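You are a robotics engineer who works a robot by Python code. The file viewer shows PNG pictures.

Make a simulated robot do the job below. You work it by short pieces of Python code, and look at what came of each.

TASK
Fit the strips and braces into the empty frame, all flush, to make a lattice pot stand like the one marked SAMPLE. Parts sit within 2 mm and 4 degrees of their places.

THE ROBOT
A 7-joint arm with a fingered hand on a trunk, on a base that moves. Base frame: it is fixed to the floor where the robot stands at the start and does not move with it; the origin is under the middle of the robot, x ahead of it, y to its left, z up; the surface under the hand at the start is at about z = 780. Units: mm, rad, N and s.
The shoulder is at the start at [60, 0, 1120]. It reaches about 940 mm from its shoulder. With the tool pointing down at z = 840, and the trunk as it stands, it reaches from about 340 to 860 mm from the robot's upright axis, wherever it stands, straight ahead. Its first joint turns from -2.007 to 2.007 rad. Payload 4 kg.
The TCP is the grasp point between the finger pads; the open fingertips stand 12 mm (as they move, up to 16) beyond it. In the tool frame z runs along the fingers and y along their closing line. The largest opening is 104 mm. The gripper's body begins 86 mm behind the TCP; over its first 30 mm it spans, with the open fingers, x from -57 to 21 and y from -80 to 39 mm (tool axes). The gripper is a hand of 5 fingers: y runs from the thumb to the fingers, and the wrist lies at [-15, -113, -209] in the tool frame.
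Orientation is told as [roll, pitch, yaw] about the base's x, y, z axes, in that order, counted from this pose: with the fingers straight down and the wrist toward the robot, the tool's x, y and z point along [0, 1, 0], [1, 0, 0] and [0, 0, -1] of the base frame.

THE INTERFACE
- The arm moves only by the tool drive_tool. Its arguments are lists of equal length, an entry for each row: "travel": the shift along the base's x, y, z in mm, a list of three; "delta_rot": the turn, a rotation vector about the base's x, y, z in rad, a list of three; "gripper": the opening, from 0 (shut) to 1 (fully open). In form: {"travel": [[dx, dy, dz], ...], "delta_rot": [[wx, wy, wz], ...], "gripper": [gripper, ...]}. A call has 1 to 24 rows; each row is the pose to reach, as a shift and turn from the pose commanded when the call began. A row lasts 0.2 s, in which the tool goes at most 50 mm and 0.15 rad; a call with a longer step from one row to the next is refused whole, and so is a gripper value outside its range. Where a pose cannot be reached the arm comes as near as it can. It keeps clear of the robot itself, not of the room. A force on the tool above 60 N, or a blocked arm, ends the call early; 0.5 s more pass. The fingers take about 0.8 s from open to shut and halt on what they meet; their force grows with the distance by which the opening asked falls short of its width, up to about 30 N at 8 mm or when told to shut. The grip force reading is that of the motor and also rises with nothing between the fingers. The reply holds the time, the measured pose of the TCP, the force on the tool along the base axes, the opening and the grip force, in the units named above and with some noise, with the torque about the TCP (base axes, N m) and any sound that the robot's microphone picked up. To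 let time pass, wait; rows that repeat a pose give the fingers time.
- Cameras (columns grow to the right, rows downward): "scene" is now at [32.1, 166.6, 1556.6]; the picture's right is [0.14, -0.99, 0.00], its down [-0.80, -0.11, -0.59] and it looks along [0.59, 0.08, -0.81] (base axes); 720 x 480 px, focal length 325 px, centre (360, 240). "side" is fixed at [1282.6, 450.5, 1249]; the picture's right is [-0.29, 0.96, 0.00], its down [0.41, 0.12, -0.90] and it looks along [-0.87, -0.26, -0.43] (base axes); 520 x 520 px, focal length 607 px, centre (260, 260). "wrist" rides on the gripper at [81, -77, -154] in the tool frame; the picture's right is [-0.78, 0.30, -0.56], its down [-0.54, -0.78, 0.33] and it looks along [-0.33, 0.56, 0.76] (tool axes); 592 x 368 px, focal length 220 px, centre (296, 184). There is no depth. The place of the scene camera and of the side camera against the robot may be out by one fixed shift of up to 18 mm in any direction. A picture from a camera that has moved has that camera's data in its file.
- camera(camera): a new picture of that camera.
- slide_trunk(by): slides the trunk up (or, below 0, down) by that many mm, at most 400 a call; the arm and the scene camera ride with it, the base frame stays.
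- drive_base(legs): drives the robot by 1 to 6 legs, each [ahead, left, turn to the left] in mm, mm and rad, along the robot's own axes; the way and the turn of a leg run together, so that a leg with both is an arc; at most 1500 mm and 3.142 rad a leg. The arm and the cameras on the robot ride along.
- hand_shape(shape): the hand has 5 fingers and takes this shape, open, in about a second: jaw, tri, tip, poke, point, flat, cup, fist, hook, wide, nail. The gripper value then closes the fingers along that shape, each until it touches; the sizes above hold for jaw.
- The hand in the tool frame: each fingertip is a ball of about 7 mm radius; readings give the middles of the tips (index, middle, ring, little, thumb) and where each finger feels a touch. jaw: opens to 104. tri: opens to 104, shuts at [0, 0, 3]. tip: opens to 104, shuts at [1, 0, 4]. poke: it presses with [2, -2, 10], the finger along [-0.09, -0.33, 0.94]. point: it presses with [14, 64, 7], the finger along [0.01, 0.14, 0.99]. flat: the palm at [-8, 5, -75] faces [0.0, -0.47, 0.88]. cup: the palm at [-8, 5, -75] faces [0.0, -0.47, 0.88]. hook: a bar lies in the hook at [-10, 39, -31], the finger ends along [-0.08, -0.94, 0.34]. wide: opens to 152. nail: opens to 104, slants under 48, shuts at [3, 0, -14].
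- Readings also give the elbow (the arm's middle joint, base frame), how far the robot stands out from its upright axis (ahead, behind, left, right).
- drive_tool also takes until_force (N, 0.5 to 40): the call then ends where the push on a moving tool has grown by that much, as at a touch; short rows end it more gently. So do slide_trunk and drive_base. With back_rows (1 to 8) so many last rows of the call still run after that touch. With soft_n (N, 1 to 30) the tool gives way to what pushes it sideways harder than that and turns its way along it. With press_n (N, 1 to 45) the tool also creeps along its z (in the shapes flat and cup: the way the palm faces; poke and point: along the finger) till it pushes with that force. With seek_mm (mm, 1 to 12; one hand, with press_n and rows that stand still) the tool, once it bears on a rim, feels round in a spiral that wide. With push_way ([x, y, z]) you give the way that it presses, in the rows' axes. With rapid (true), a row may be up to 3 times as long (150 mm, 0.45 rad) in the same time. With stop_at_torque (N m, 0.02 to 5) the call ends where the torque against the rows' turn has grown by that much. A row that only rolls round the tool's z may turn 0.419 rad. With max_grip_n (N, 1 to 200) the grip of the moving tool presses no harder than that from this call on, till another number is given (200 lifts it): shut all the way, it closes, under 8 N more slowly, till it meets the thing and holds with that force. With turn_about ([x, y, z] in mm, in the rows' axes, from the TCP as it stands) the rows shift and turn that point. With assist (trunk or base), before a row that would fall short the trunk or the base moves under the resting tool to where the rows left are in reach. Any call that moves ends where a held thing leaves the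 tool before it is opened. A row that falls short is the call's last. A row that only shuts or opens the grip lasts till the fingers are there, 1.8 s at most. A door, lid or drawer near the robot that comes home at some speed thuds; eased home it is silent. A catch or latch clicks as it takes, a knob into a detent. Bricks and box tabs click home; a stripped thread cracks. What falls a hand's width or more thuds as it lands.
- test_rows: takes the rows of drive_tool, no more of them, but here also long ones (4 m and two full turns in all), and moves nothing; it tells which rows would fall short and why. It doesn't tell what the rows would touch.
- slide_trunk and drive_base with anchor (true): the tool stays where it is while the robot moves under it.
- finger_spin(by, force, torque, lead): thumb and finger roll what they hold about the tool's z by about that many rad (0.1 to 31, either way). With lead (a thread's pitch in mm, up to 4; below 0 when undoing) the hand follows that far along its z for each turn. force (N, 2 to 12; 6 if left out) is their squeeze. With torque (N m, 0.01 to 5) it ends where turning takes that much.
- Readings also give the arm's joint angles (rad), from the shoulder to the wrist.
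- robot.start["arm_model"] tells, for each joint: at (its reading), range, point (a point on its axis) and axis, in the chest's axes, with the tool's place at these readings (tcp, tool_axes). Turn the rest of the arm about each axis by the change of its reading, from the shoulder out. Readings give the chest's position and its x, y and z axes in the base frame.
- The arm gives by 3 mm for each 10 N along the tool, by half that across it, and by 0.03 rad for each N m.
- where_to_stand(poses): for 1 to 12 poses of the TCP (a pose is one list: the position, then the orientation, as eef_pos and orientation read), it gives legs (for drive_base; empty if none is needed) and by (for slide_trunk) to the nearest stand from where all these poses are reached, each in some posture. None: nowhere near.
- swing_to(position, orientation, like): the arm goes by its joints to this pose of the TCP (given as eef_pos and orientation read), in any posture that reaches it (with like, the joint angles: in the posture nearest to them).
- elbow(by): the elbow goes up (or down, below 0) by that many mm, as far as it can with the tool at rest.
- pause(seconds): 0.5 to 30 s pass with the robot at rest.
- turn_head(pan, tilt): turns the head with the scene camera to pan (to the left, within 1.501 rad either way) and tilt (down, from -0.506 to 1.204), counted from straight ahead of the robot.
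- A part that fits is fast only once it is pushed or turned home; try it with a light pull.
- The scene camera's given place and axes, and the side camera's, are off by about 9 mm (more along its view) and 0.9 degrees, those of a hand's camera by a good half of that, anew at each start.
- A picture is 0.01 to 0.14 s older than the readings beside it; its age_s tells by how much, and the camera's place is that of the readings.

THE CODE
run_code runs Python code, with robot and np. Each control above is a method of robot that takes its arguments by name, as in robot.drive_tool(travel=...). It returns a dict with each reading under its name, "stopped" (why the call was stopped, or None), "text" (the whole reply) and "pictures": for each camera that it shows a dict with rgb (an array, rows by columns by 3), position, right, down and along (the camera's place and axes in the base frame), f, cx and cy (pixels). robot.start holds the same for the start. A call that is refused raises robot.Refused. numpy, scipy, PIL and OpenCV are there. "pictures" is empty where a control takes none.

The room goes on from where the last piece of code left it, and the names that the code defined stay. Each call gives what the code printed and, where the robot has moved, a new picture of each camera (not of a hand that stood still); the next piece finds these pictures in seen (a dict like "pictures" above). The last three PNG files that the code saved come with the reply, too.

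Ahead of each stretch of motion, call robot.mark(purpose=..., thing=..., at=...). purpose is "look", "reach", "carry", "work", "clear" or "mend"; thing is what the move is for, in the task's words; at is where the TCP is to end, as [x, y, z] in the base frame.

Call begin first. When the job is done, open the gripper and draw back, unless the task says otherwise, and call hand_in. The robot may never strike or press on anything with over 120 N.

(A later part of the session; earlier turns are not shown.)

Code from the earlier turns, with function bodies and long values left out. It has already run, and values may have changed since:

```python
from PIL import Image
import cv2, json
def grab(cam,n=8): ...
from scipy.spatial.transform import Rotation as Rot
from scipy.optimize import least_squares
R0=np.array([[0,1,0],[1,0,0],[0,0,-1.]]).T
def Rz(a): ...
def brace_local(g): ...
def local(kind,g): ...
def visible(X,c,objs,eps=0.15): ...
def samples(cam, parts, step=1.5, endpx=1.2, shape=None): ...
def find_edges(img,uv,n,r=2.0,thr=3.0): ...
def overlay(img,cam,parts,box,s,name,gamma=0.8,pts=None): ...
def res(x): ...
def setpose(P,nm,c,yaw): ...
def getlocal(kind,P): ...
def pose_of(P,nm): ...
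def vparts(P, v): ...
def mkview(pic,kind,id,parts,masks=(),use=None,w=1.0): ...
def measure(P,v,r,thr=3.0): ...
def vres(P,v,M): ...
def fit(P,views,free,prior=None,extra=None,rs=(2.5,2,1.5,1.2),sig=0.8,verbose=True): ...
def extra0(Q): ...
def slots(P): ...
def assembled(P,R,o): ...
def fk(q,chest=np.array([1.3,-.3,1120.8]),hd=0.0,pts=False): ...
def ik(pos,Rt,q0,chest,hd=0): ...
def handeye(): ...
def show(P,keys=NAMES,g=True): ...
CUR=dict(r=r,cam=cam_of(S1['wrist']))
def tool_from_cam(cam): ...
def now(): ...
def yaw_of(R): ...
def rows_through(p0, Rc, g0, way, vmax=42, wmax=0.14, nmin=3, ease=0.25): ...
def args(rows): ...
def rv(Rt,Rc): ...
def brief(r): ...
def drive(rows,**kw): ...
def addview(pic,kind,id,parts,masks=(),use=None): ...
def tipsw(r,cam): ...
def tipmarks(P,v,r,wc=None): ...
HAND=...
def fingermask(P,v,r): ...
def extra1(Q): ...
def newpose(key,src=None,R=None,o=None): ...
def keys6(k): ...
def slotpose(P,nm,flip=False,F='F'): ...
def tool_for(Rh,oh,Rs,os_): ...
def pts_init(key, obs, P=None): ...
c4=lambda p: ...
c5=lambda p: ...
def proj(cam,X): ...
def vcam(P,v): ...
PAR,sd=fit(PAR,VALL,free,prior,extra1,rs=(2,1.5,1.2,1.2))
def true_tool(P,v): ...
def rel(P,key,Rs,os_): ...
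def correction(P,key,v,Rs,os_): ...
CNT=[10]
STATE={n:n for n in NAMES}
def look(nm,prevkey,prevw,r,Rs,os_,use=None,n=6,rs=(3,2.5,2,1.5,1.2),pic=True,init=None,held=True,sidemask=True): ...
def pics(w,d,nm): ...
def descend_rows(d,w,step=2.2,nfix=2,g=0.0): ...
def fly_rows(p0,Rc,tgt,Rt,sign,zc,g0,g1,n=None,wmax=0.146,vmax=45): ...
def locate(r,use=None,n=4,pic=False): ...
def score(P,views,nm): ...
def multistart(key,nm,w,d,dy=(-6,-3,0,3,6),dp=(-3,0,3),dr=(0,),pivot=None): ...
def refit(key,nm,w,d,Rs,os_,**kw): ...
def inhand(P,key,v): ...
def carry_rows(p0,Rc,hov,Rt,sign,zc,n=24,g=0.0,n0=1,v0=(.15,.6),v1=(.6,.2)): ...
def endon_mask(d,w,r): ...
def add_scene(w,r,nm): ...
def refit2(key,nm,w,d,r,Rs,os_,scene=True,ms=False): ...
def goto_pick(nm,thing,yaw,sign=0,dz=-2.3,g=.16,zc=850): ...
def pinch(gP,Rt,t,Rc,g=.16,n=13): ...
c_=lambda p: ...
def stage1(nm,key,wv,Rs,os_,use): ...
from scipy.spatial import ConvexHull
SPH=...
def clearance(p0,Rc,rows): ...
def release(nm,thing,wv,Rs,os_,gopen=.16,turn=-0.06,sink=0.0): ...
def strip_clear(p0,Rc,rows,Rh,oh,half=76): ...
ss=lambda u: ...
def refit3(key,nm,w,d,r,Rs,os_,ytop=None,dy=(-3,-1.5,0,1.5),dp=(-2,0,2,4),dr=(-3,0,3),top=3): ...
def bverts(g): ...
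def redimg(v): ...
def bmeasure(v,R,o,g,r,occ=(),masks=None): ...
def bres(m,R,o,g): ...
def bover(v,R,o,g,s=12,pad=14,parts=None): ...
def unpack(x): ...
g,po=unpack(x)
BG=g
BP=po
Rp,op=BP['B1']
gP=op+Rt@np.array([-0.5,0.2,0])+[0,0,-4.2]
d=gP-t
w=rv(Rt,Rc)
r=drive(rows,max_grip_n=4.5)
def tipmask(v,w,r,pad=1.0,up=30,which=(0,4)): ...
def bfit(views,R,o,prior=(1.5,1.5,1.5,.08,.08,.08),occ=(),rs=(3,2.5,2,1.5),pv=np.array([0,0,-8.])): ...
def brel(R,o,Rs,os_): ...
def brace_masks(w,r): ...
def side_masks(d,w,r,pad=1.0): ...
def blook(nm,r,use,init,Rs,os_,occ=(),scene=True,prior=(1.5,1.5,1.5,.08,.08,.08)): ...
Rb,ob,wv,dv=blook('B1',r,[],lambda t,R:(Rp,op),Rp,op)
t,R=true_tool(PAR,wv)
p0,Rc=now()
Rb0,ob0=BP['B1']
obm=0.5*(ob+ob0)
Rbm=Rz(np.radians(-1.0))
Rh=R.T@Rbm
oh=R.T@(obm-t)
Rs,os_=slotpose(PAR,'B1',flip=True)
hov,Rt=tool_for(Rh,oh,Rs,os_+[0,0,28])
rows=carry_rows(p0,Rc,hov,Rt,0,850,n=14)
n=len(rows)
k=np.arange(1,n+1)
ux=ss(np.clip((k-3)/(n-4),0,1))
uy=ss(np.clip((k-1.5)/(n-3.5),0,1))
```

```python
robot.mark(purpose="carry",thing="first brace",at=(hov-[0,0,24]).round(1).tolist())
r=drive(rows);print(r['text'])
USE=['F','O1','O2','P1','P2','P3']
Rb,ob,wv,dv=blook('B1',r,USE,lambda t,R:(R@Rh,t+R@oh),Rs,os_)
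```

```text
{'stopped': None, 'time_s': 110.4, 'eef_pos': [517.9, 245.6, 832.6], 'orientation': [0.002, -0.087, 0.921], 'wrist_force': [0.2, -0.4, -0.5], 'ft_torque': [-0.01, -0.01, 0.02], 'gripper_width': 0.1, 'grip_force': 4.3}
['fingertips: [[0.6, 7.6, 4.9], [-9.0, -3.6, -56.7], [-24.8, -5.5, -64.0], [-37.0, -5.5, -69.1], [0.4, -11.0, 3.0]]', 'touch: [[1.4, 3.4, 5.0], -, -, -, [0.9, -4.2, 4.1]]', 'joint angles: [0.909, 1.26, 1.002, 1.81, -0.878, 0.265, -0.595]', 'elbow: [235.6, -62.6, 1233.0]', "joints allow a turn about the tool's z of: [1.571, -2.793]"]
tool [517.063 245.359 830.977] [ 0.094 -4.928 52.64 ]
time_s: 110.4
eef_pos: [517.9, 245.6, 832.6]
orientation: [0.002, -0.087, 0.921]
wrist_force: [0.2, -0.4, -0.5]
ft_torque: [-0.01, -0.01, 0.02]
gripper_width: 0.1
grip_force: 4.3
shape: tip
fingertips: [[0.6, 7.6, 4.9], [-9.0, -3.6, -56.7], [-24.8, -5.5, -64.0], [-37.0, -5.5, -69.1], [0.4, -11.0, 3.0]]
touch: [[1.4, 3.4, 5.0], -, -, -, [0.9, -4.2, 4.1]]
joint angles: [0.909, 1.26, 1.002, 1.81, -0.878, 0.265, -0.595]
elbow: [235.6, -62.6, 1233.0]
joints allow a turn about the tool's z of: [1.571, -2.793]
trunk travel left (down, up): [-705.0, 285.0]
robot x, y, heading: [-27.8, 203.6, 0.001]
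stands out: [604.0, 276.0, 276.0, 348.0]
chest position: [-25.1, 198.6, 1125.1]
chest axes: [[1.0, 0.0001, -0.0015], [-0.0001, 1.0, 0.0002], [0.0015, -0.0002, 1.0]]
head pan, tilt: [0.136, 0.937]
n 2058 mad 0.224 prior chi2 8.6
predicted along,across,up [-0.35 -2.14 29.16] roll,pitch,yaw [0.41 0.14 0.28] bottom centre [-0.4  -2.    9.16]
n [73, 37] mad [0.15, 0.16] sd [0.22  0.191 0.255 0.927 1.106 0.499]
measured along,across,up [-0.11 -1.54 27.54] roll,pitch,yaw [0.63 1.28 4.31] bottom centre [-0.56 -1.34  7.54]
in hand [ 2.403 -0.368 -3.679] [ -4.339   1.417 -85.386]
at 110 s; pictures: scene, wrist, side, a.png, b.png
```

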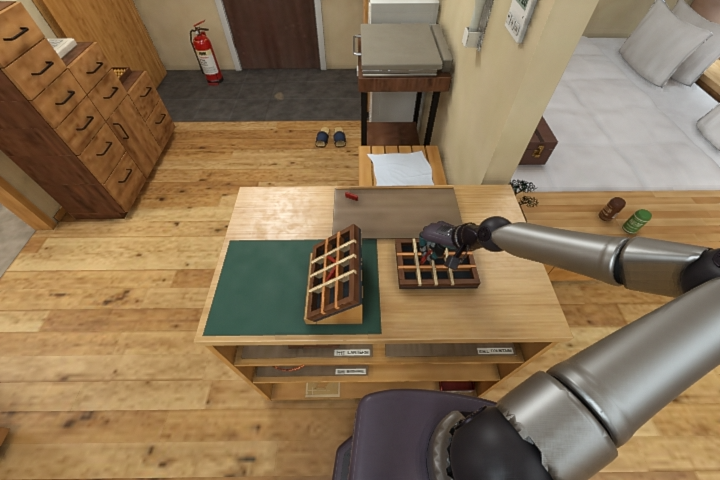

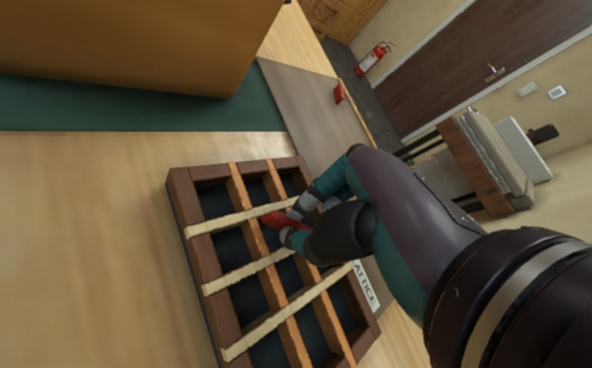

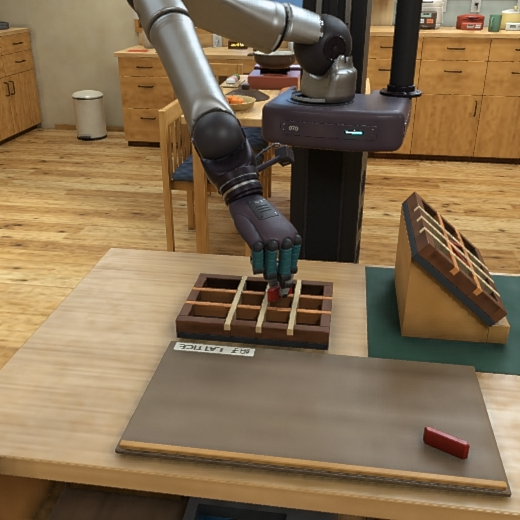

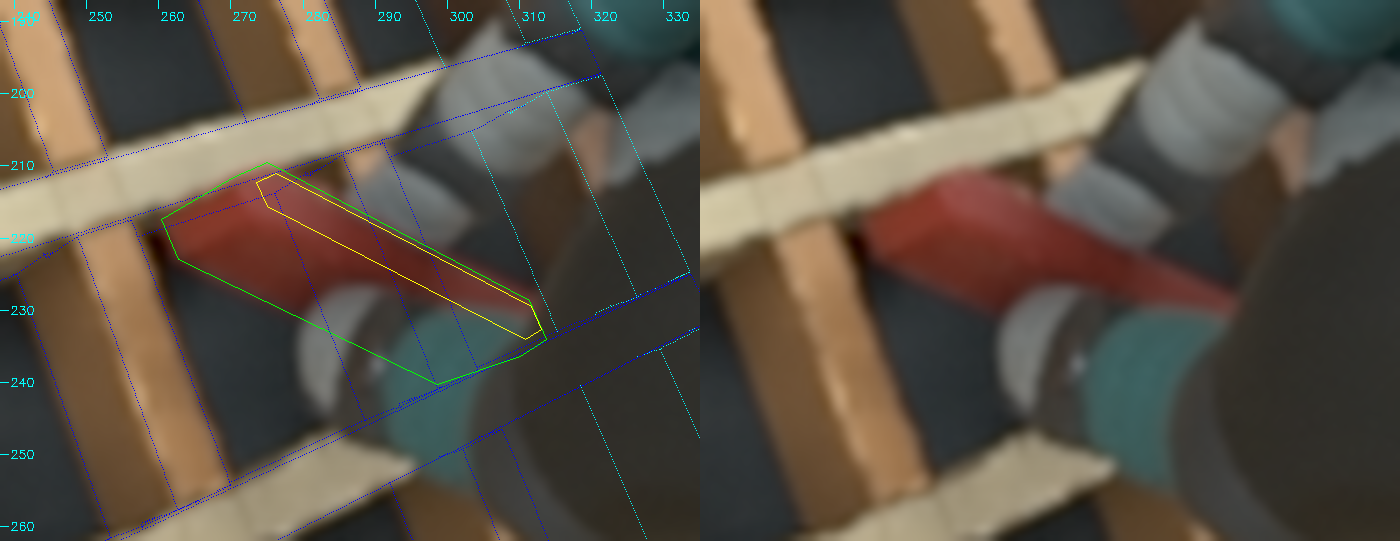

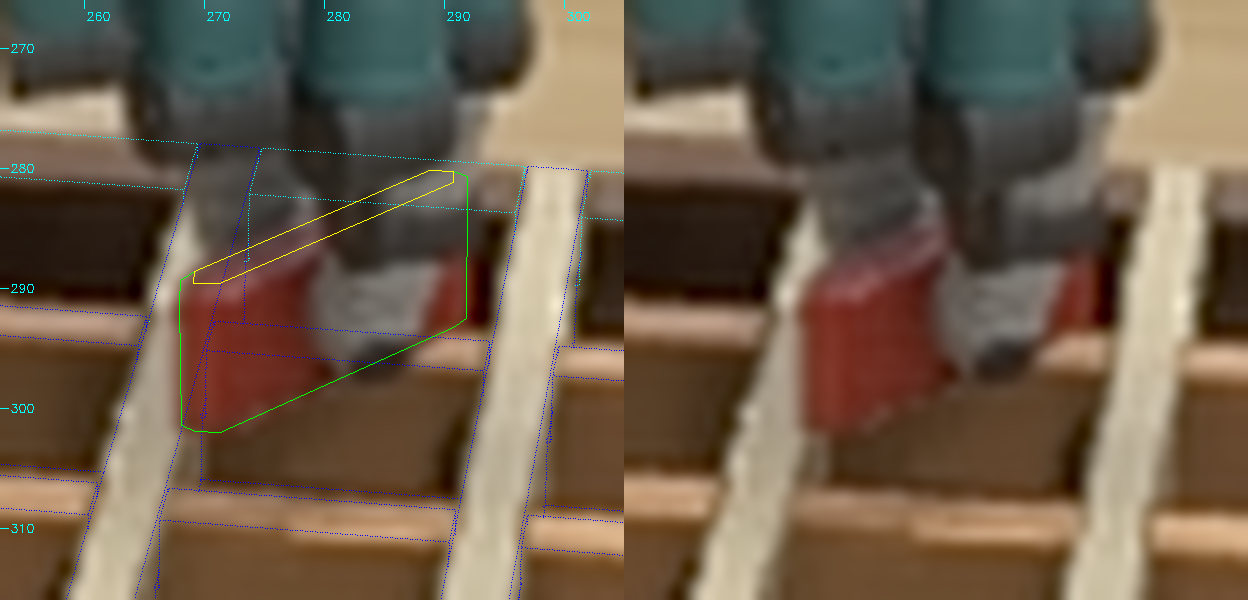

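```python
def bcorr(Rb,ob,wv,Rs,os_,up,k=(1,1,1)):
    t,R=true_tool(PAR,wv)
    wl=Rot.from_matrix(Rs.T@Rb).as_rotvec()*np.array(k)
    Rd=Rs@Rot.from_rotvec(-wl).as_matrix()@Rs.T
    pv=ob+Rb@[0,0,-12];tg=os_+Rs@[0,0,up-12]
    d=tg+Rd@(t-pv)-t
    return d,Rot.from_matrix(Rd).as_rotvec(),R.T@Rb,R.T@(ob-t)
d,w,Rh,oh=bcorr(Rb,ob,wv,Rs,os_,22.3,k=(.6,.6,1));print(d,np.degrees(w))
rows=[np.r_[d*[.6,.6,.4],w*.6,0],np.r_[d,w,0]]
r=drive(rows,until_force=2.5)
Rb,ob,wv,dv=blook('B1',r,USE,lambda t,R:(R@Rh,t+R@oh),Rs,os_)
```

```text
[ 1.007  0.84  -5.209] [-0.763 -0.387 -4.31 ]
{'stopped': None, 'time_s': 111.3, 'eef_pos': [519.2, 244.9, 827.5], 'orientation': [-0.014, -0.079, 0.852], 'wrist_force': [0.0, -0.4, -0.2], 'ft_torque': [-0.01, -0.02, 0.01], 'gripper_width': 1.6, 'grip_force': 5.0}
['fingertips: [[0.6, 7.6, 4.9], [-9.0, -3.6, -56.7], [-24.8, -5.5, -64.0], [-37.0, -5.5, -69.1], [0.4, -11.0, 3.0]]', 'touch: [[1.1, 3.1, 4.2], -, -, -, [0.3, -4.4, 3.1]]', 'joint angles: [0.834, 1.176, 0.888, 1.841, -0.873, 0.131, -0.483]', 'elbow: [249.2, -39.7, 1261.1]', "joints allow a turn about the tool's z of: [1.396, -2.967]"]
tool [516.953 247.078 827.657] [-0.804 -4.608 48.668]
n 2016 mad 0.233 prior chi2 2.8
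predicted along,across,up [-0.53  0.17 21.49] roll,pitch,yaw [0.15 0.44 0.27] bottom centre [-0.68  0.22  1.49]
n [72, 49] mad [0.17, 0.18] sd [0.21  0.184 0.249 0.991 1.134 0.532]
measured along,across,up [-0.42  0.31 21.94] roll,pitch,yaw [-0.63 -0.26 -1.92] bottom centre [-0.33  0.09  1.94]
in hand [ 2.301 -0.184 -4.114] [ -5.147   0.54  -87.518]
at 111 s; pictures: scene, wrist, side, a.png, b.png
```

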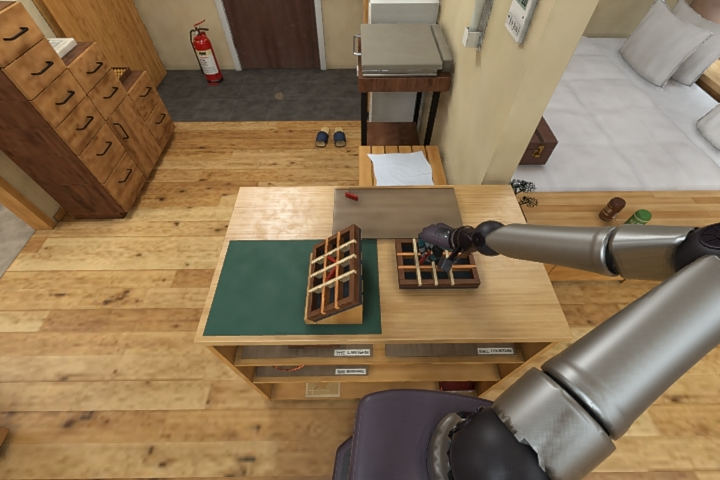

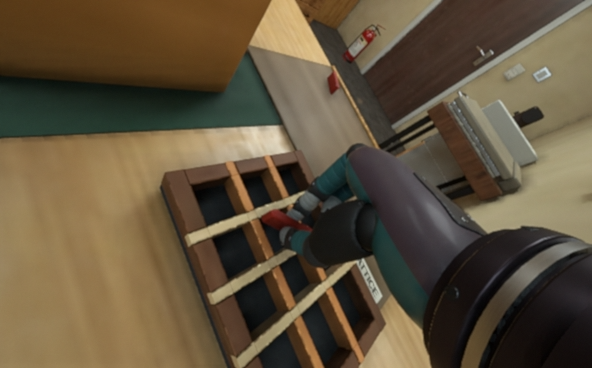

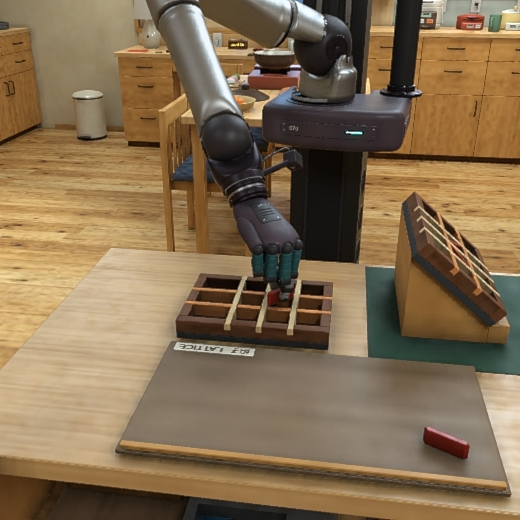

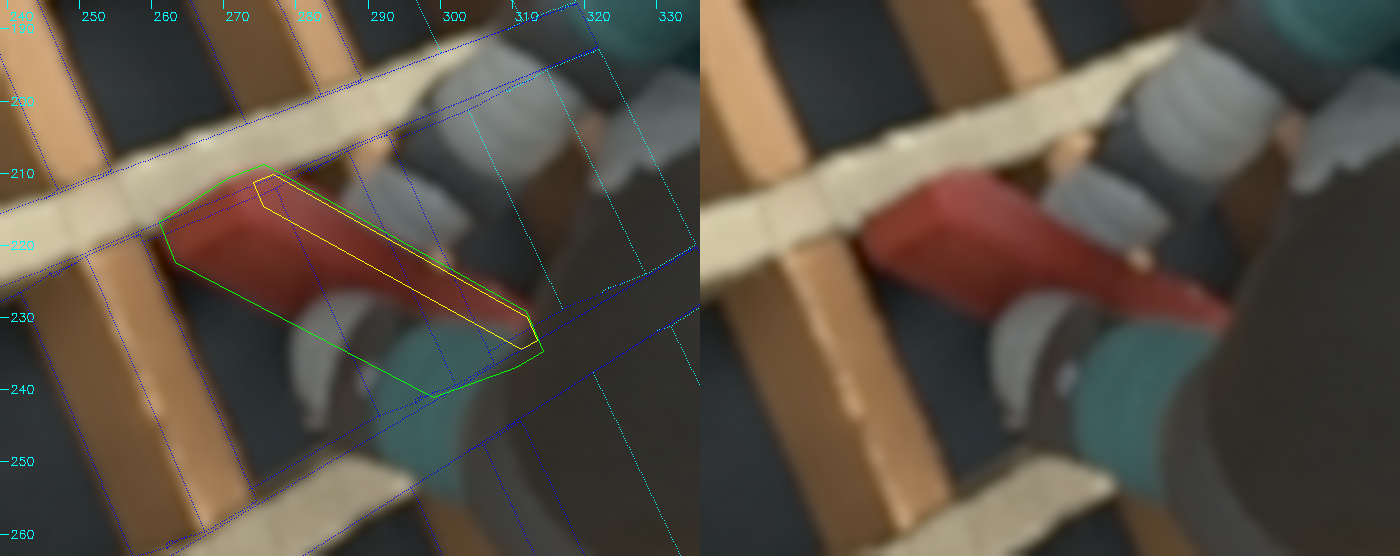

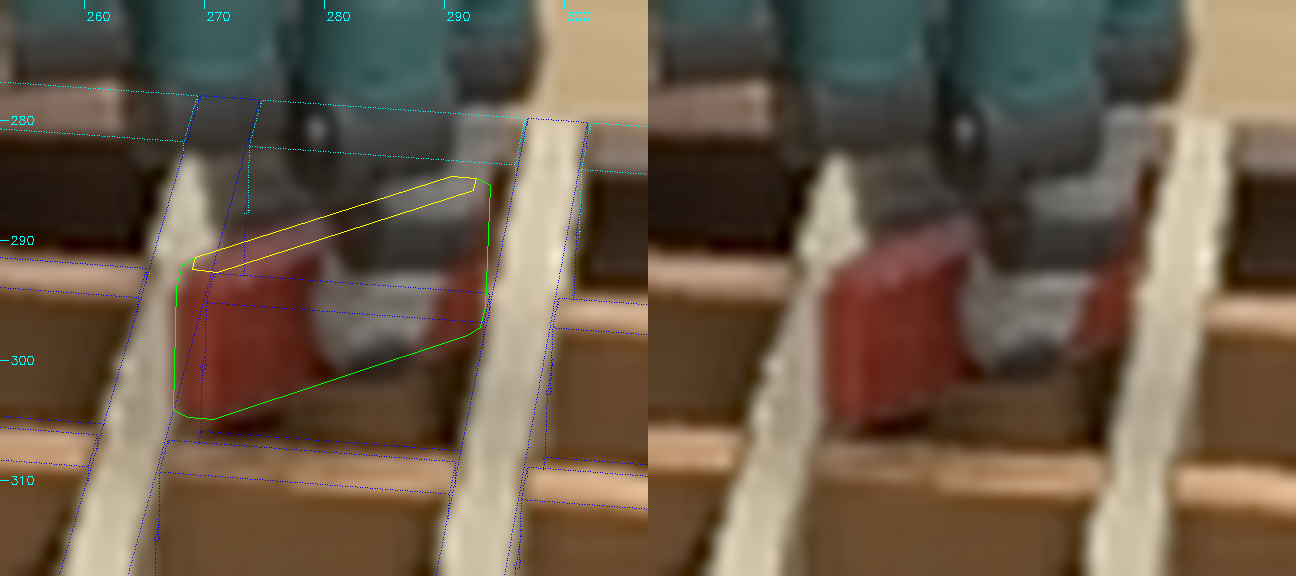

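```python
d,w,Rh,oh=bcorr(Rb,ob,wv,Rs,os_,21.0,k=(.3,.3,.75));print(d,np.degrees(w))
rows=[np.r_[d,w,0]]+[np.r_[d+[0,0,-z],w,0] for z in (1.5,3,5,7,9,10.5)]
r=drive(rows,until_force=2.5)
Rb,ob,wv,dv=blook('B1',r,USE,lambda t,R:(R@Rh,t+R@oh),Rs,os_,occ=[p for p in vparts(PAR,wv)])
```

```text
[ 0.206 -0.335 -0.939] [ 0.198 -0.051  1.441]
{'stopped': None, 'time_s': 113.1, 'eef_pos': [519.0, 245.7, 816.2], 'orientation': [-0.012, -0.08, 0.867], 'wrist_force': [1.0, 0.8, 0.2], 'ft_torque': [-0.01, 0.01, -0.01], 'gripper_width': 1.9, 'grip_force': 4.8}
['fingertips: [[0.6, 7.6, 4.9], [-9.0, -3.6, -56.7], [-24.8, -5.5, -64.0], [-37.0, -5.5, -69.1], [0.4, -11.0, 3.0]]', 'touch: [[-0.1, 3.3, 4.3], -, -, -, [0.2, -5.2, 2.9]]', 'joint angles: [0.84, 1.215, 0.892, 1.824, -0.887, 0.143, -0.511]', 'elbow: [251.1, -43.8, 1249.1]', "joints allow a turn about the tool's z of: [1.396, -2.967]"]
tool [518.001 245.88  815.818] [-0.823 -4.565 49.623]
n 2039 mad 0.223 prior chi2 3.3
predicted along,across,up [ 0.34 -0.3  11.37] roll,pitch,yaw [-0.7  -0.32 -0.99] bottom centre [ 0.45 -0.55 -8.62]
Traceback (most recent call last):
  File "code64", line 52, in blook
    Rb,ob=bfit(vs,Ri,oi,prior,occ);print('measured',end=' ');brel(Rb,ob,Rs,os_)
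          ~~~~^^^^^^^^^^^^^^^^^^^^
  File "code64", line 17, in bfit
    Ms=[bmeasure(v,*pose(x),BG,rr,occ) for v in views]
        ~~~~~~~~^^^^^^^^^^^^^^^^^^^^^^
  File "code63", line 23, in bmeasure
    if occ: keep&=visible((Vx[I]*(1-Tt)+Vx[J]*Tt)@R.T+o,cam['c'],occ)
                  ~~~~~~~^^^^^^^^^^^^^^^^^^^^^^^^^^^^^^^^^^^^^^^^^^^^
  File "code7", line 69, in visible
    for (R,o,B) in objs:
        ^^^^^^^
ValueError: not enough values to unpack (expected 3, got 1)
at 113 s; pictures: scene, wrist, side
```

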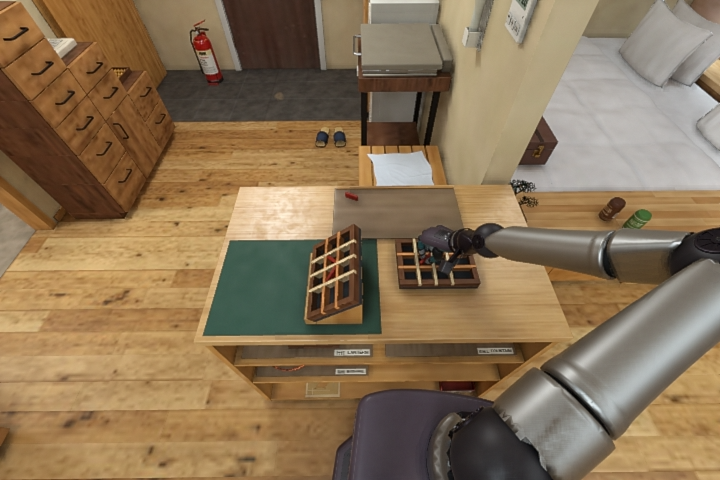

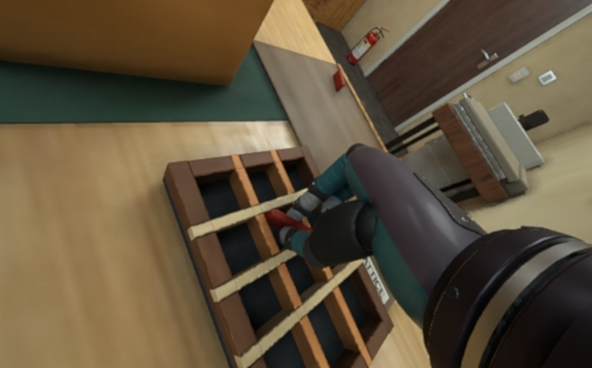

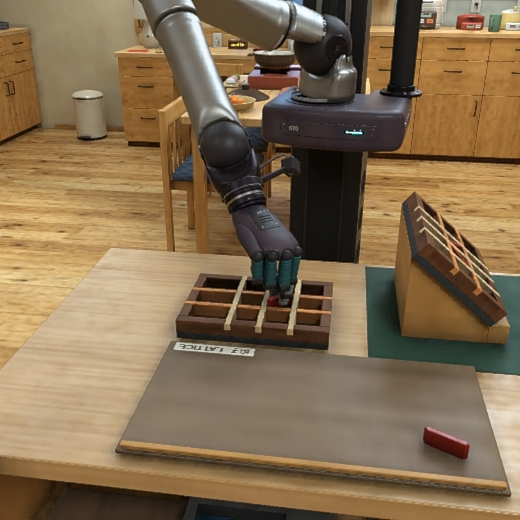

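```python
vp=vparts(PAR,wv);print(type(vp),list(vp)[:8] if isinstance(vp,dict) else len(vp))
OCC=[vp[k] for k in ('O1','O2','P1','P2','P3')]
Rb,ob,wv,dv=blook('B1',r,USE,lambda t,R:(R@Rh,t+R@oh),Rs,os_,occ=OCC)
```

```text
<class 'dict'> ['F', 'O1', 'O2', 'P1', 'P2', 'P3', 'B2']
n 2037 mad 0.224 prior chi2 3.3
predicted along,across,up [ 0.34 -0.3  11.37] roll,pitch,yaw [-0.7  -0.32 -0.99] bottom centre [ 0.45 -0.54 -8.63]
Traceback (most recent call last):
  File "code64", line 52, in blook
    Rb,ob=bfit(vs,Ri,oi,prior,occ);print('measured',end=' ');brel(Rb,ob,Rs,os_)
          ~~~~^^^^^^^^^^^^^^^^^^^^
  File "code64", line 17, in bfit
    Ms=[bmeasure(v,*pose(x),BG,rr,occ) for v in views]
        ~~~~~~~~^^^^^^^^^^^^^^^^^^^^^^
  File "code63", line 23, in bmeasure
    if occ: keep&=visible((Vx[I]*(1-Tt)+Vx[J]*Tt)@R.T+o,cam['c'],occ)
                  ~~~~~~~^^^^^^^^^^^^^^^^^^^^^^^^^^^^^^^^^^^^^^^^^^^^
  File "code7", line 69, in visible
    for (R,o,B) in objs:
        ^^^^^^^
ValueError: too many values to unpack (expected 3)
at 113 s; pictures: none, as the robot has not moved
```

```python
OCC=[(vp[k][2],vp[k][3],vp[k][1]) for k in ('O1','O2','P1','P2','P3')]
Rb,ob,wv,dv=blook('B1',r,USE,lambda t,R:(R@Rh,t+R@oh),Rs,os_,occ=OCC)
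```

```text
n 2035 mad 0.224 prior chi2 3.3
predicted along,across,up [ 0.34 -0.3  11.37] roll,pitch,yaw [-0.7  -0.32 -0.99] bottom centre [ 0.45 -0.54 -8.63]
n [60, 32] mad [0.2, 0.17] sd [0.311 0.236 0.332 1.268 1.264 0.654]
measured along,across,up [-0.22 -0.64 11.92] roll,pitch,yaw [ 1.17 -0.14 -1.9 ] bottom centre [-0.16 -0.23 -8.08]
in hand [ 2.824 -0.515 -4.696] [ -3.293   0.676 -88.439]
at 113 s; pictures: a.png, b.png
```

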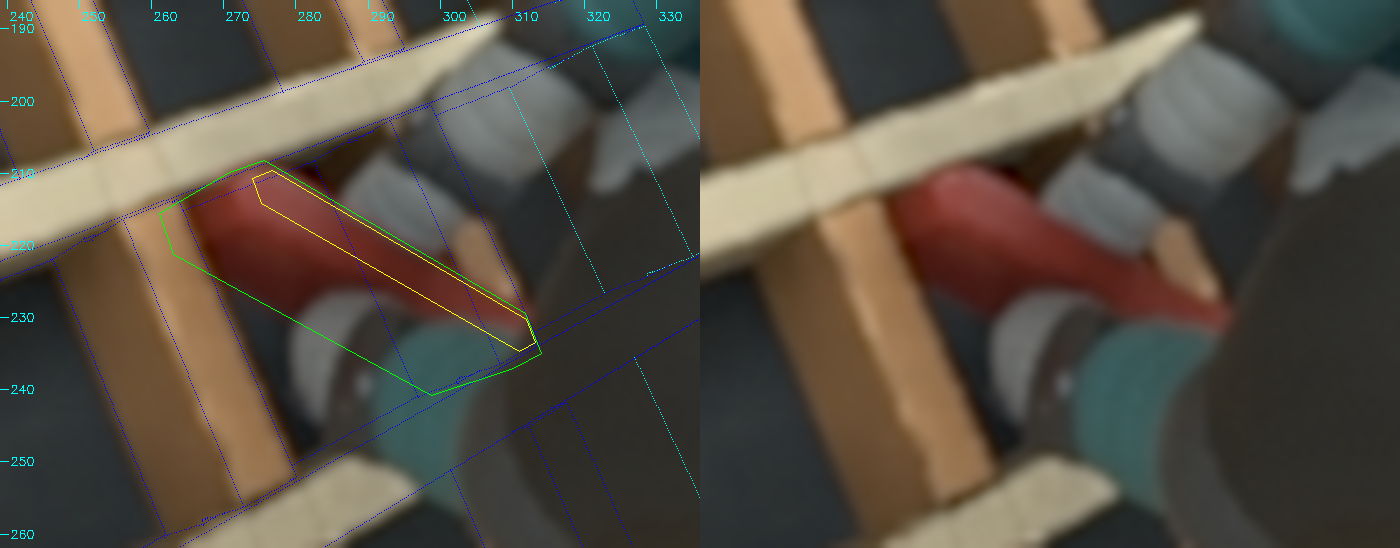

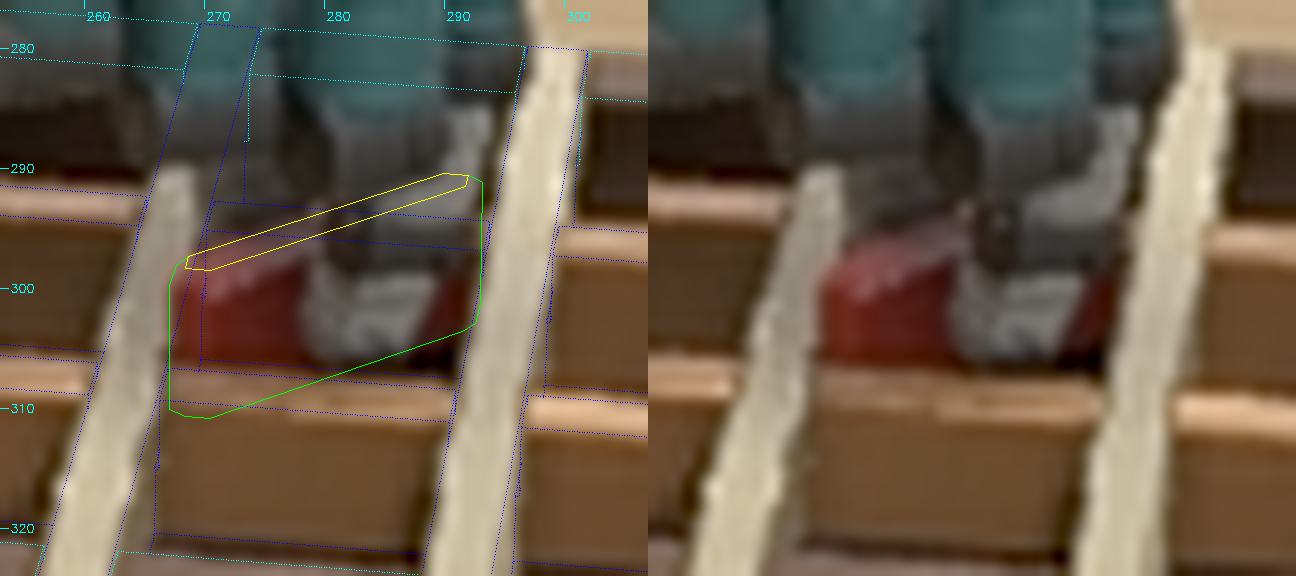

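```python
d,w,Rh,oh=bcorr(Rb,ob,wv,Rs,os_,10.0,k=(.2,.0,.7));print(d,np.degrees(w))
rows=[np.r_[d,w,0]]+[np.r_[d+[0,0,-z],w,0] for z in (2,4,5.3,6.2)]
r=drive(rows,until_force=2.5)
Rb,ob,wv,dv=blook('B1',r,USE,lambda t,R:(R@Rh,t+R@oh),Rs,os_,occ=OCC)
```

```text
[ 0.433  0.293 -1.922] [-0.187  0.14   1.327]
{'stopped': None, 'time_s': 114.5, 'eef_pos': [519.4, 244.9, 809.1], 'orientation': [-0.014, -0.078, 0.896], 'wrist_force': [-0.3, -0.2, -0.4], 'ft_torque': [-0.02, -0.03, -0.02], 'gripper_width': 1.9, 'grip_force': 4.5}
['fingertips: [[0.6, 7.6, 4.9], [-9.0, -3.6, -56.7], [-24.8, -5.5, -64.0], [-37.0, -5.5, -69.1], [0.4, -11.0, 3.0]]', 'touch: [[0.2, 2.7, 3.8], -, -, -, [0.1, -5.8, 2.7]]', 'joint angles: [0.852, 1.26, 0.913, 1.801, -0.901, 0.176, -0.555]', 'elbow: [252.7, -49.9, 1232.9]', "joints allow a turn about the tool's z of: [1.396, -2.967]"]
tool [519.481 246.945 808.846] [-0.854 -4.554 51.3  ]
n 2077 mad 0.228 prior chi2 5.2
predicted along,across,up [0.58 0.06 4.03] roll,pitch,yaw [ 0.99 -0.04 -0.29] bottom centre [  0.59   0.4  -15.97]
n [50, 19] mad [0.3, 0.1] sd [0.491 0.267 0.366 2.029 1.632 0.916]
measured along,across,up [ 0.29 -0.12  4.53] roll,pitch,yaw [ 2.4   1.04 -1.72] bottom centre [ -0.06   0.72 -15.45]
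in hand [ 3.1   -0.665 -5.214] [ -1.915   1.682 -89.928]
at 115 s; pictures: scene, wrist, side, a.png, b.png
```

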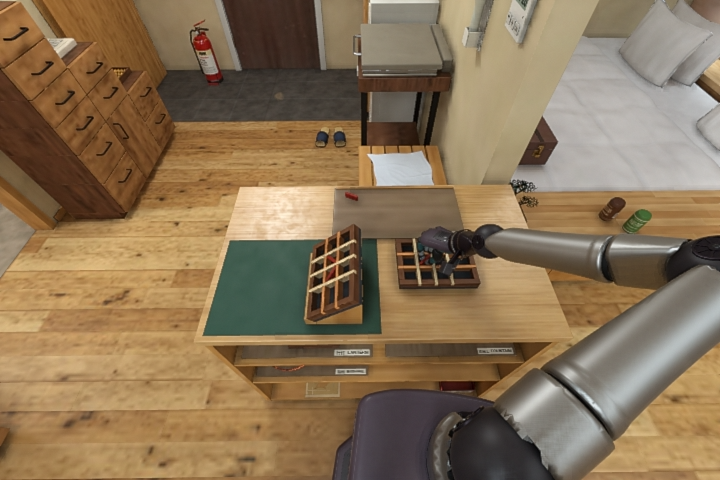

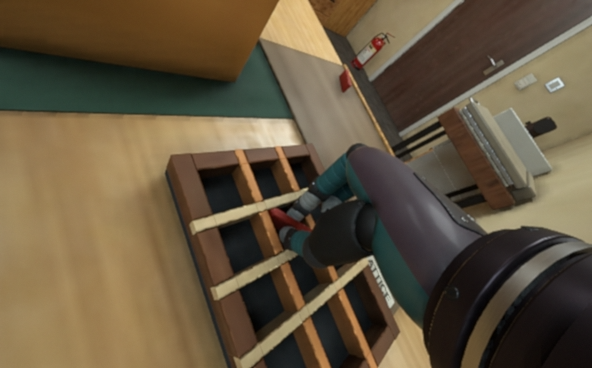

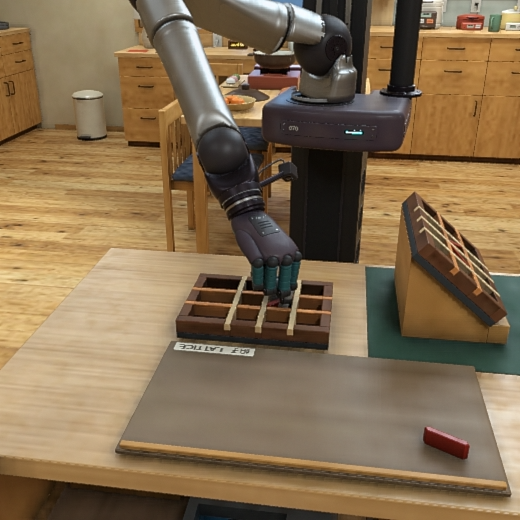

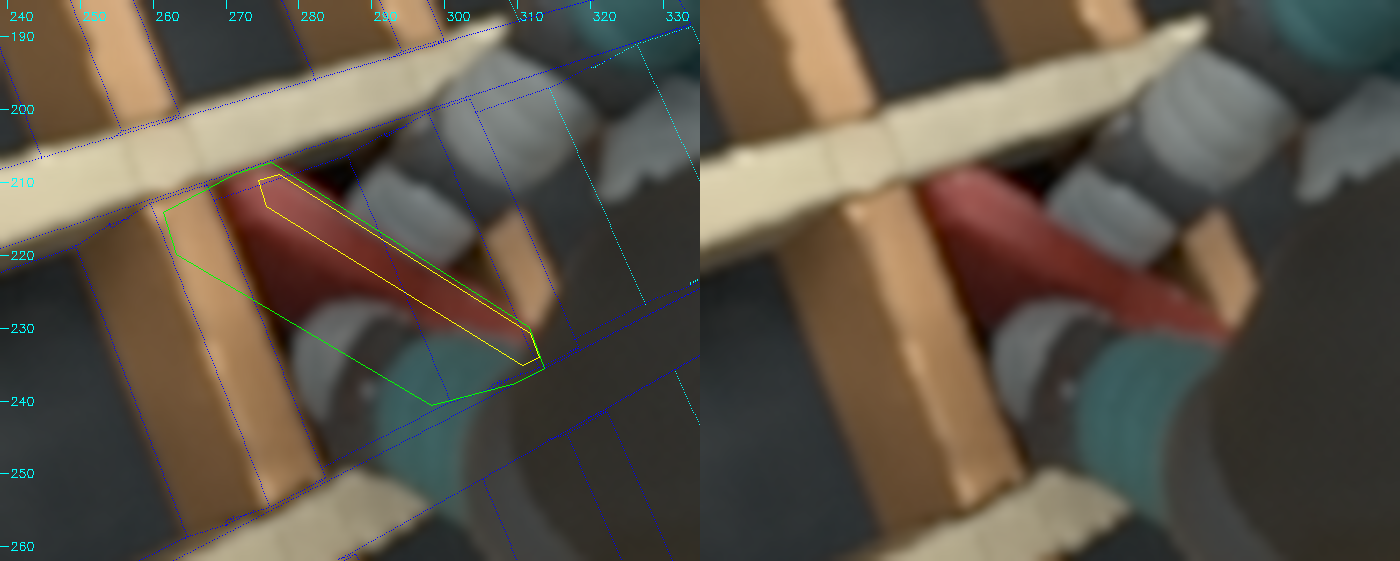

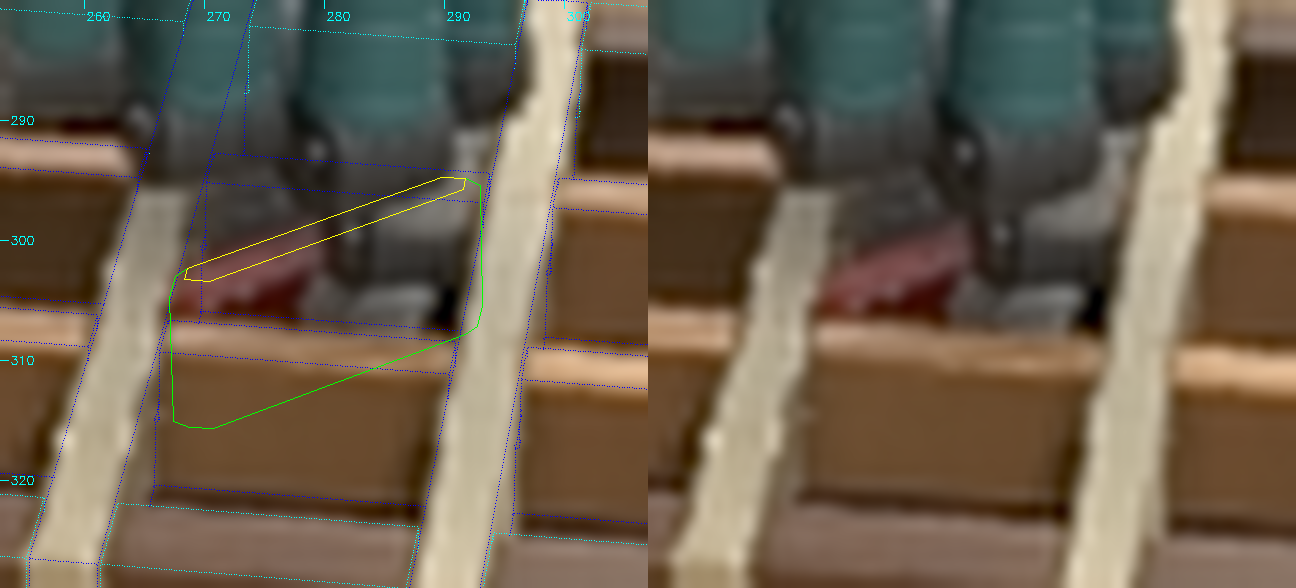

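```python
r=drive([np.r_[-0.1,0.1,-1.4,0,0,0,0]],until_force=2.0)
newpose('B1s',R=Rs,o=os_);STATE['B1']='B1s'
p0,Rc=now()
robot.mark(purpose="clear",thing="first brace",at=(p0+[4,2,36]).round(1).tolist())
g=.095
r=drive([np.r_[0,0,0,0,0,0,g],np.r_[0,0,.5,0,0,0,g],np.r_[0,0,6,0,0,0,g],np.r_[0,0,17,0,0,0,g],np.r_[4,2,36,0,0,-.08,.16]])
CUR['g']=.16
def seated(nm,r,Rs,os_):
    return blook(nm,r,USE,lambda t,R:(Rs,os_+[0,0,.3]),Rs,os_,occ=OCC)
Rb,ob,wv,dv=seated('B1',r,Rs,os_)
```

```text
{'stopped': None, 'time_s': 115.1, 'eef_pos': [518.1, 245.7, 806.2], 'orientation': [-0.01, -0.079, 0.899], 'wrist_force': [0.0, 0.4, -0.5], 'ft_torque': [0.01, 0.01, 0.0], 'gripper_width': 1.9, 'grip_force': 4.4}
['fingertips: [[0.6, 7.6, 4.9], [-9.0, -3.6, -56.7], [-24.8, -5.5, -64.0], [-37.0, -5.5, -69.1], [0.4, -11.0, 3.0]]', 'touch: [[1.2, 2.3, 4.3], -, -, -, [0.1, -5.9, 3.8]]', 'joint angles: [0.848, 1.262, 0.908, 1.801, -0.902, 0.171, -0.553]', 'elbow: [253.4, -51.1, 1231.4]', "joints allow a turn about the tool's z of: [1.396, -2.967]"]
tool [518.278 246.62  806.993] [-0.8   -4.442 51.349]
{'stopped': None, 'time_s': 117.3, 'eef_pos': [523.5, 246.7, 842.9], 'orientation': [-0.009, -0.076, 0.814], 'wrist_force': [-0.6, -0.6, 0.2], 'ft_torque': [-0.03, 0.02, 0.02], 'gripper_width': 20.5, 'grip_force': 0.1}
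['fingertips: [[-0.2, 16.3, 4.1], [-7.9, -5.6, -50.0], [-24.6, -6.8, -58.1], [-37.3, -8.6, -62.5], [-0.8, -18.3, 3.5]]', 'joint angles: [0.815, 1.122, 0.887, 1.847, -0.84, 0.127, -0.44]', 'elbow: [249.9, -30.4, 1276.7]', "joints allow a turn about the tool's z of: [1.396, -2.967]"]
tool [523.205 248.603 842.494] [-0.575 -4.394 46.636]
n 2078 mad 0.247 prior chi2 1.9
predicted along,across,up [0.  0.  0.3] roll,pitch,yaw [0. 0. 0.] bottom centre [  0.    0.  -19.7]
n [60, 29] mad [0.14, 0.03] sd [0.365 0.118 0.189 1.209 0.889 0.683]
measured along,across,up [0.6  0.63 1.73] roll,pitch,yaw [-2.    0.27 -1.08] bottom centre [  0.5   -0.06 -18.25]
in hand [ 4.124 -7.312 31.29 ] [ -6.206   1.157 -84.644]
at 117 s; pictures: scene, wrist, side, a.png, b.png
```

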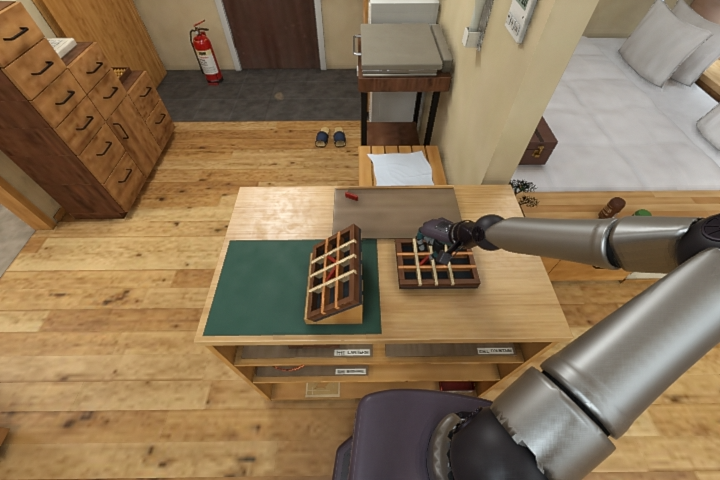

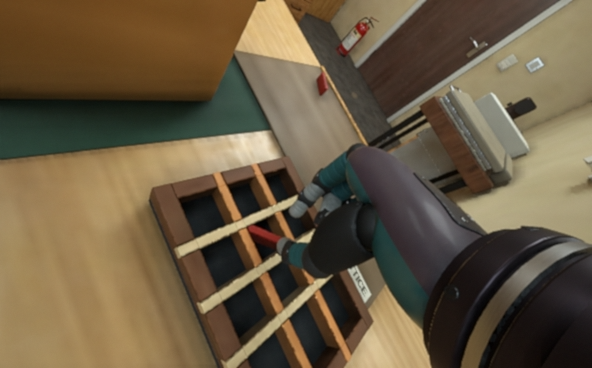

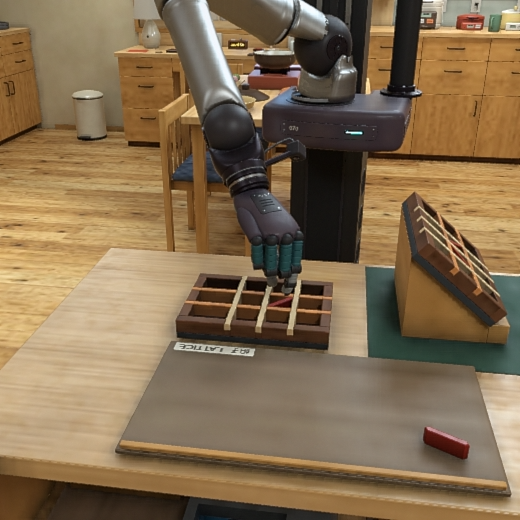

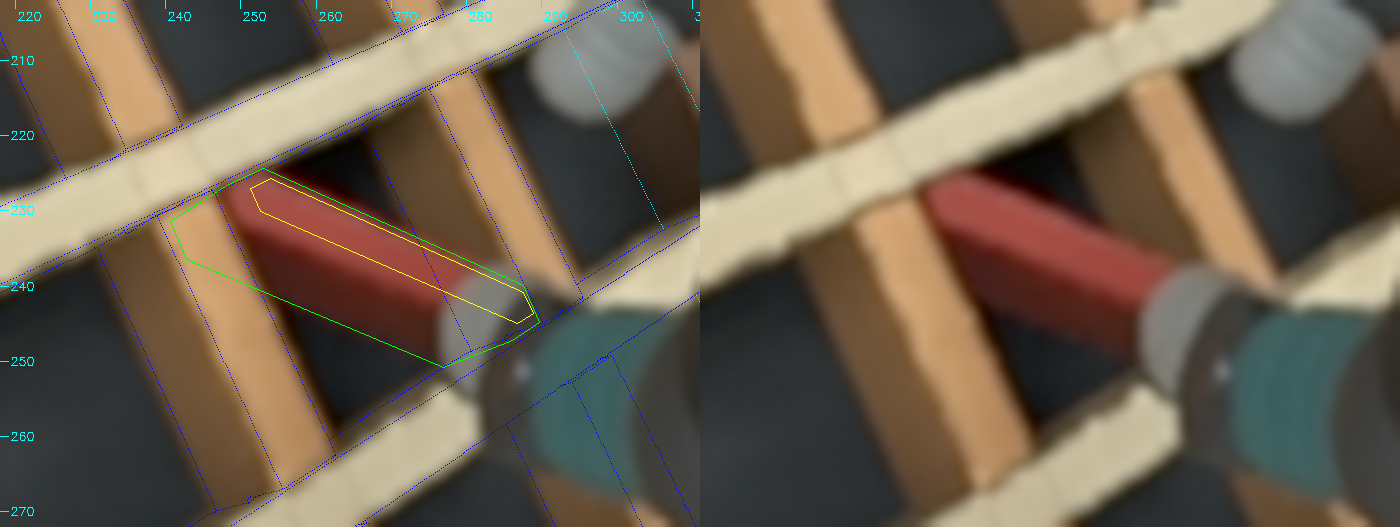

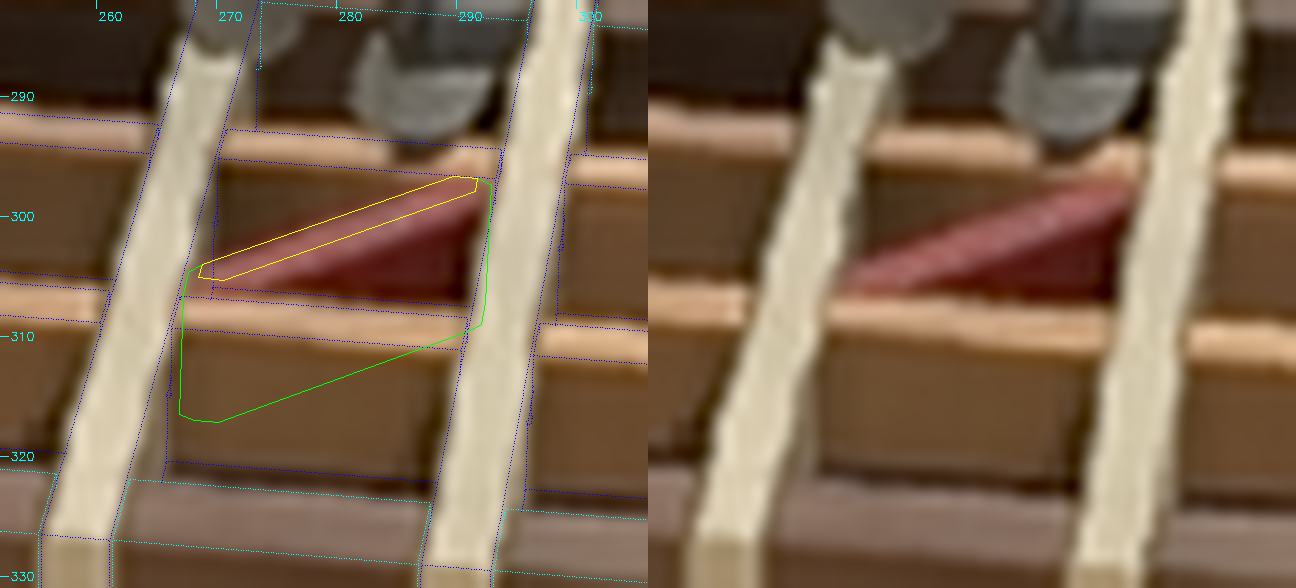

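```python
from scipy.ndimage import map_coordinates
import matplotlib
```

```text
Traceback (most recent call last):
  File "code76", line 2, in <module>
    import matplotlib
ModuleNotFoundError: No module named 'matplotlib'
at 117 s; pictures: none, as the robot has not moved
```

```python
from scipy.ndimage import map_coordinates
def prof(v,Rs,os_,s0,s1,A=np.arange(-10,10.01,.25)):
    cam=vcam(PAR,v);S=np.linspace(s0,s1,25)
    X=os_+S[:,None,None]*Rs[:,0]+A[None,:,None]*Rs[:,1]
    uv=proj(cam,X.reshape(-1,3));im=v['img'].astype(float)
    out=np.stack([map_coordinates(im[...,c],[uv[:,1]-.5,uv[:,0]-.5],order=3).reshape(len(S),-1).mean(0) for c in range(3)],1)
    c=Rs.T@(cam['c']-os_-Rs[:,0]*(s0+s1)/2)
    return A,out,-c[1]/c[2]
def edges(A,p):
    y=p@[.3,.59,.11];g=np.gradient(y,A);
    def pk(gg,m):
        i=np.argmax(np.where(m,gg,-1e9));i=min(max(i,1),len(A)-2);den=gg[i-1]-2*gg[i]+gg[i+1];return A[i]+(.25*.5*(gg[i-1]-gg[i+1])/den if den else 0)
    return pk(g,(A>-8)&(A<0)),pk(-g,(A>0)&(A<8))
def plotp(L,name):
    im=np.full((300*len(L),820,3),255,np.uint8)
    for j,(A,p) in enumerate(L):
        for a in range(-10,11,2): cv2.line(im,(int(410+a*40),300*j),(int(410+a*40),300*j+299),(200,200,200) if a else (0,0,0),1)
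        for c,col in enumerate([(255,0,0),(0,160,0),(0,0,255)]):
            cv2.polylines(im,[np.c_[410+A*40,300*j+290-p[:,c]].astype(np.int32)],False,col,1)
    Image.fromarray(im).save(name)
def tri(vs,Rs,os_,rng,name=None):
    M=[];b=[];L=[]
    for v,(s0,s1) in zip(vs,rng):
        A,p,k=prof(v,Rs,os_,s0,s1);e=edges(A,p);L.append((A,p));print('  ',v['kind'] if 'kind' in v else '',np.round(e,2),'width',round(e[1]-e[0],2),'k',round(k,2))
        M.append([1,k]);b.append(np.mean(e))
    x=np.linalg.lstsq(np.array(M),np.array(b),rcond=None)[0];print('across,up',x.round(2))
    if name: plotp(L,name)
    return x
print('B1');tri([wv,dv],Rs,os_,[(-14,2),(-14,4)],'a.png')
for nm,rng in (('O1',[(20,40),(20,40)]),('O2',[(20,40),(20,40)]),('O1',[(55,70),(55,70)]),('O2',[(55,70),(55,70)])):
    R_,o_=slotpose(PAR,nm);print(nm,o_);tri([wv,dv],R_,o_,rng)
```

```text
B1
   wrist [-2.68  4.47] width 7.14 k 0.41
   side [-3.4   4.36] width 7.76 k -1.42
across,up [0.8  0.23]
O1 [497.83  212.069 809.541]
   wrist [-4.08  4.42] width 8.51 k -0.51
   side [-4.55  4.82] width 9.37 k 1.86
across,up [ 0.16 -0.01]
O2 [541.388 218.288 809.541]
   wrist [-4.28  4.22] width 8.5 k -0.75
   side [-4.34  4.54] width 8.88 k 1.76
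across,up [0.01 0.05]
O1 [497.83  212.069 809.541]
   wrist [-3.96  4.5 ] width 8.46 k -0.51
   side [-2.39  4.8 ] width 7.19 k 1.86
across,up [0.47 0.39]
O2 [541.388 218.288 809.541]
   wrist [-3.95  3.86] width 7.81 k -0.75
   side [-3.9   4.78] width 8.68 k 1.76
across,up [0.1  0.19]
at 117 s; pictures: a.png
```

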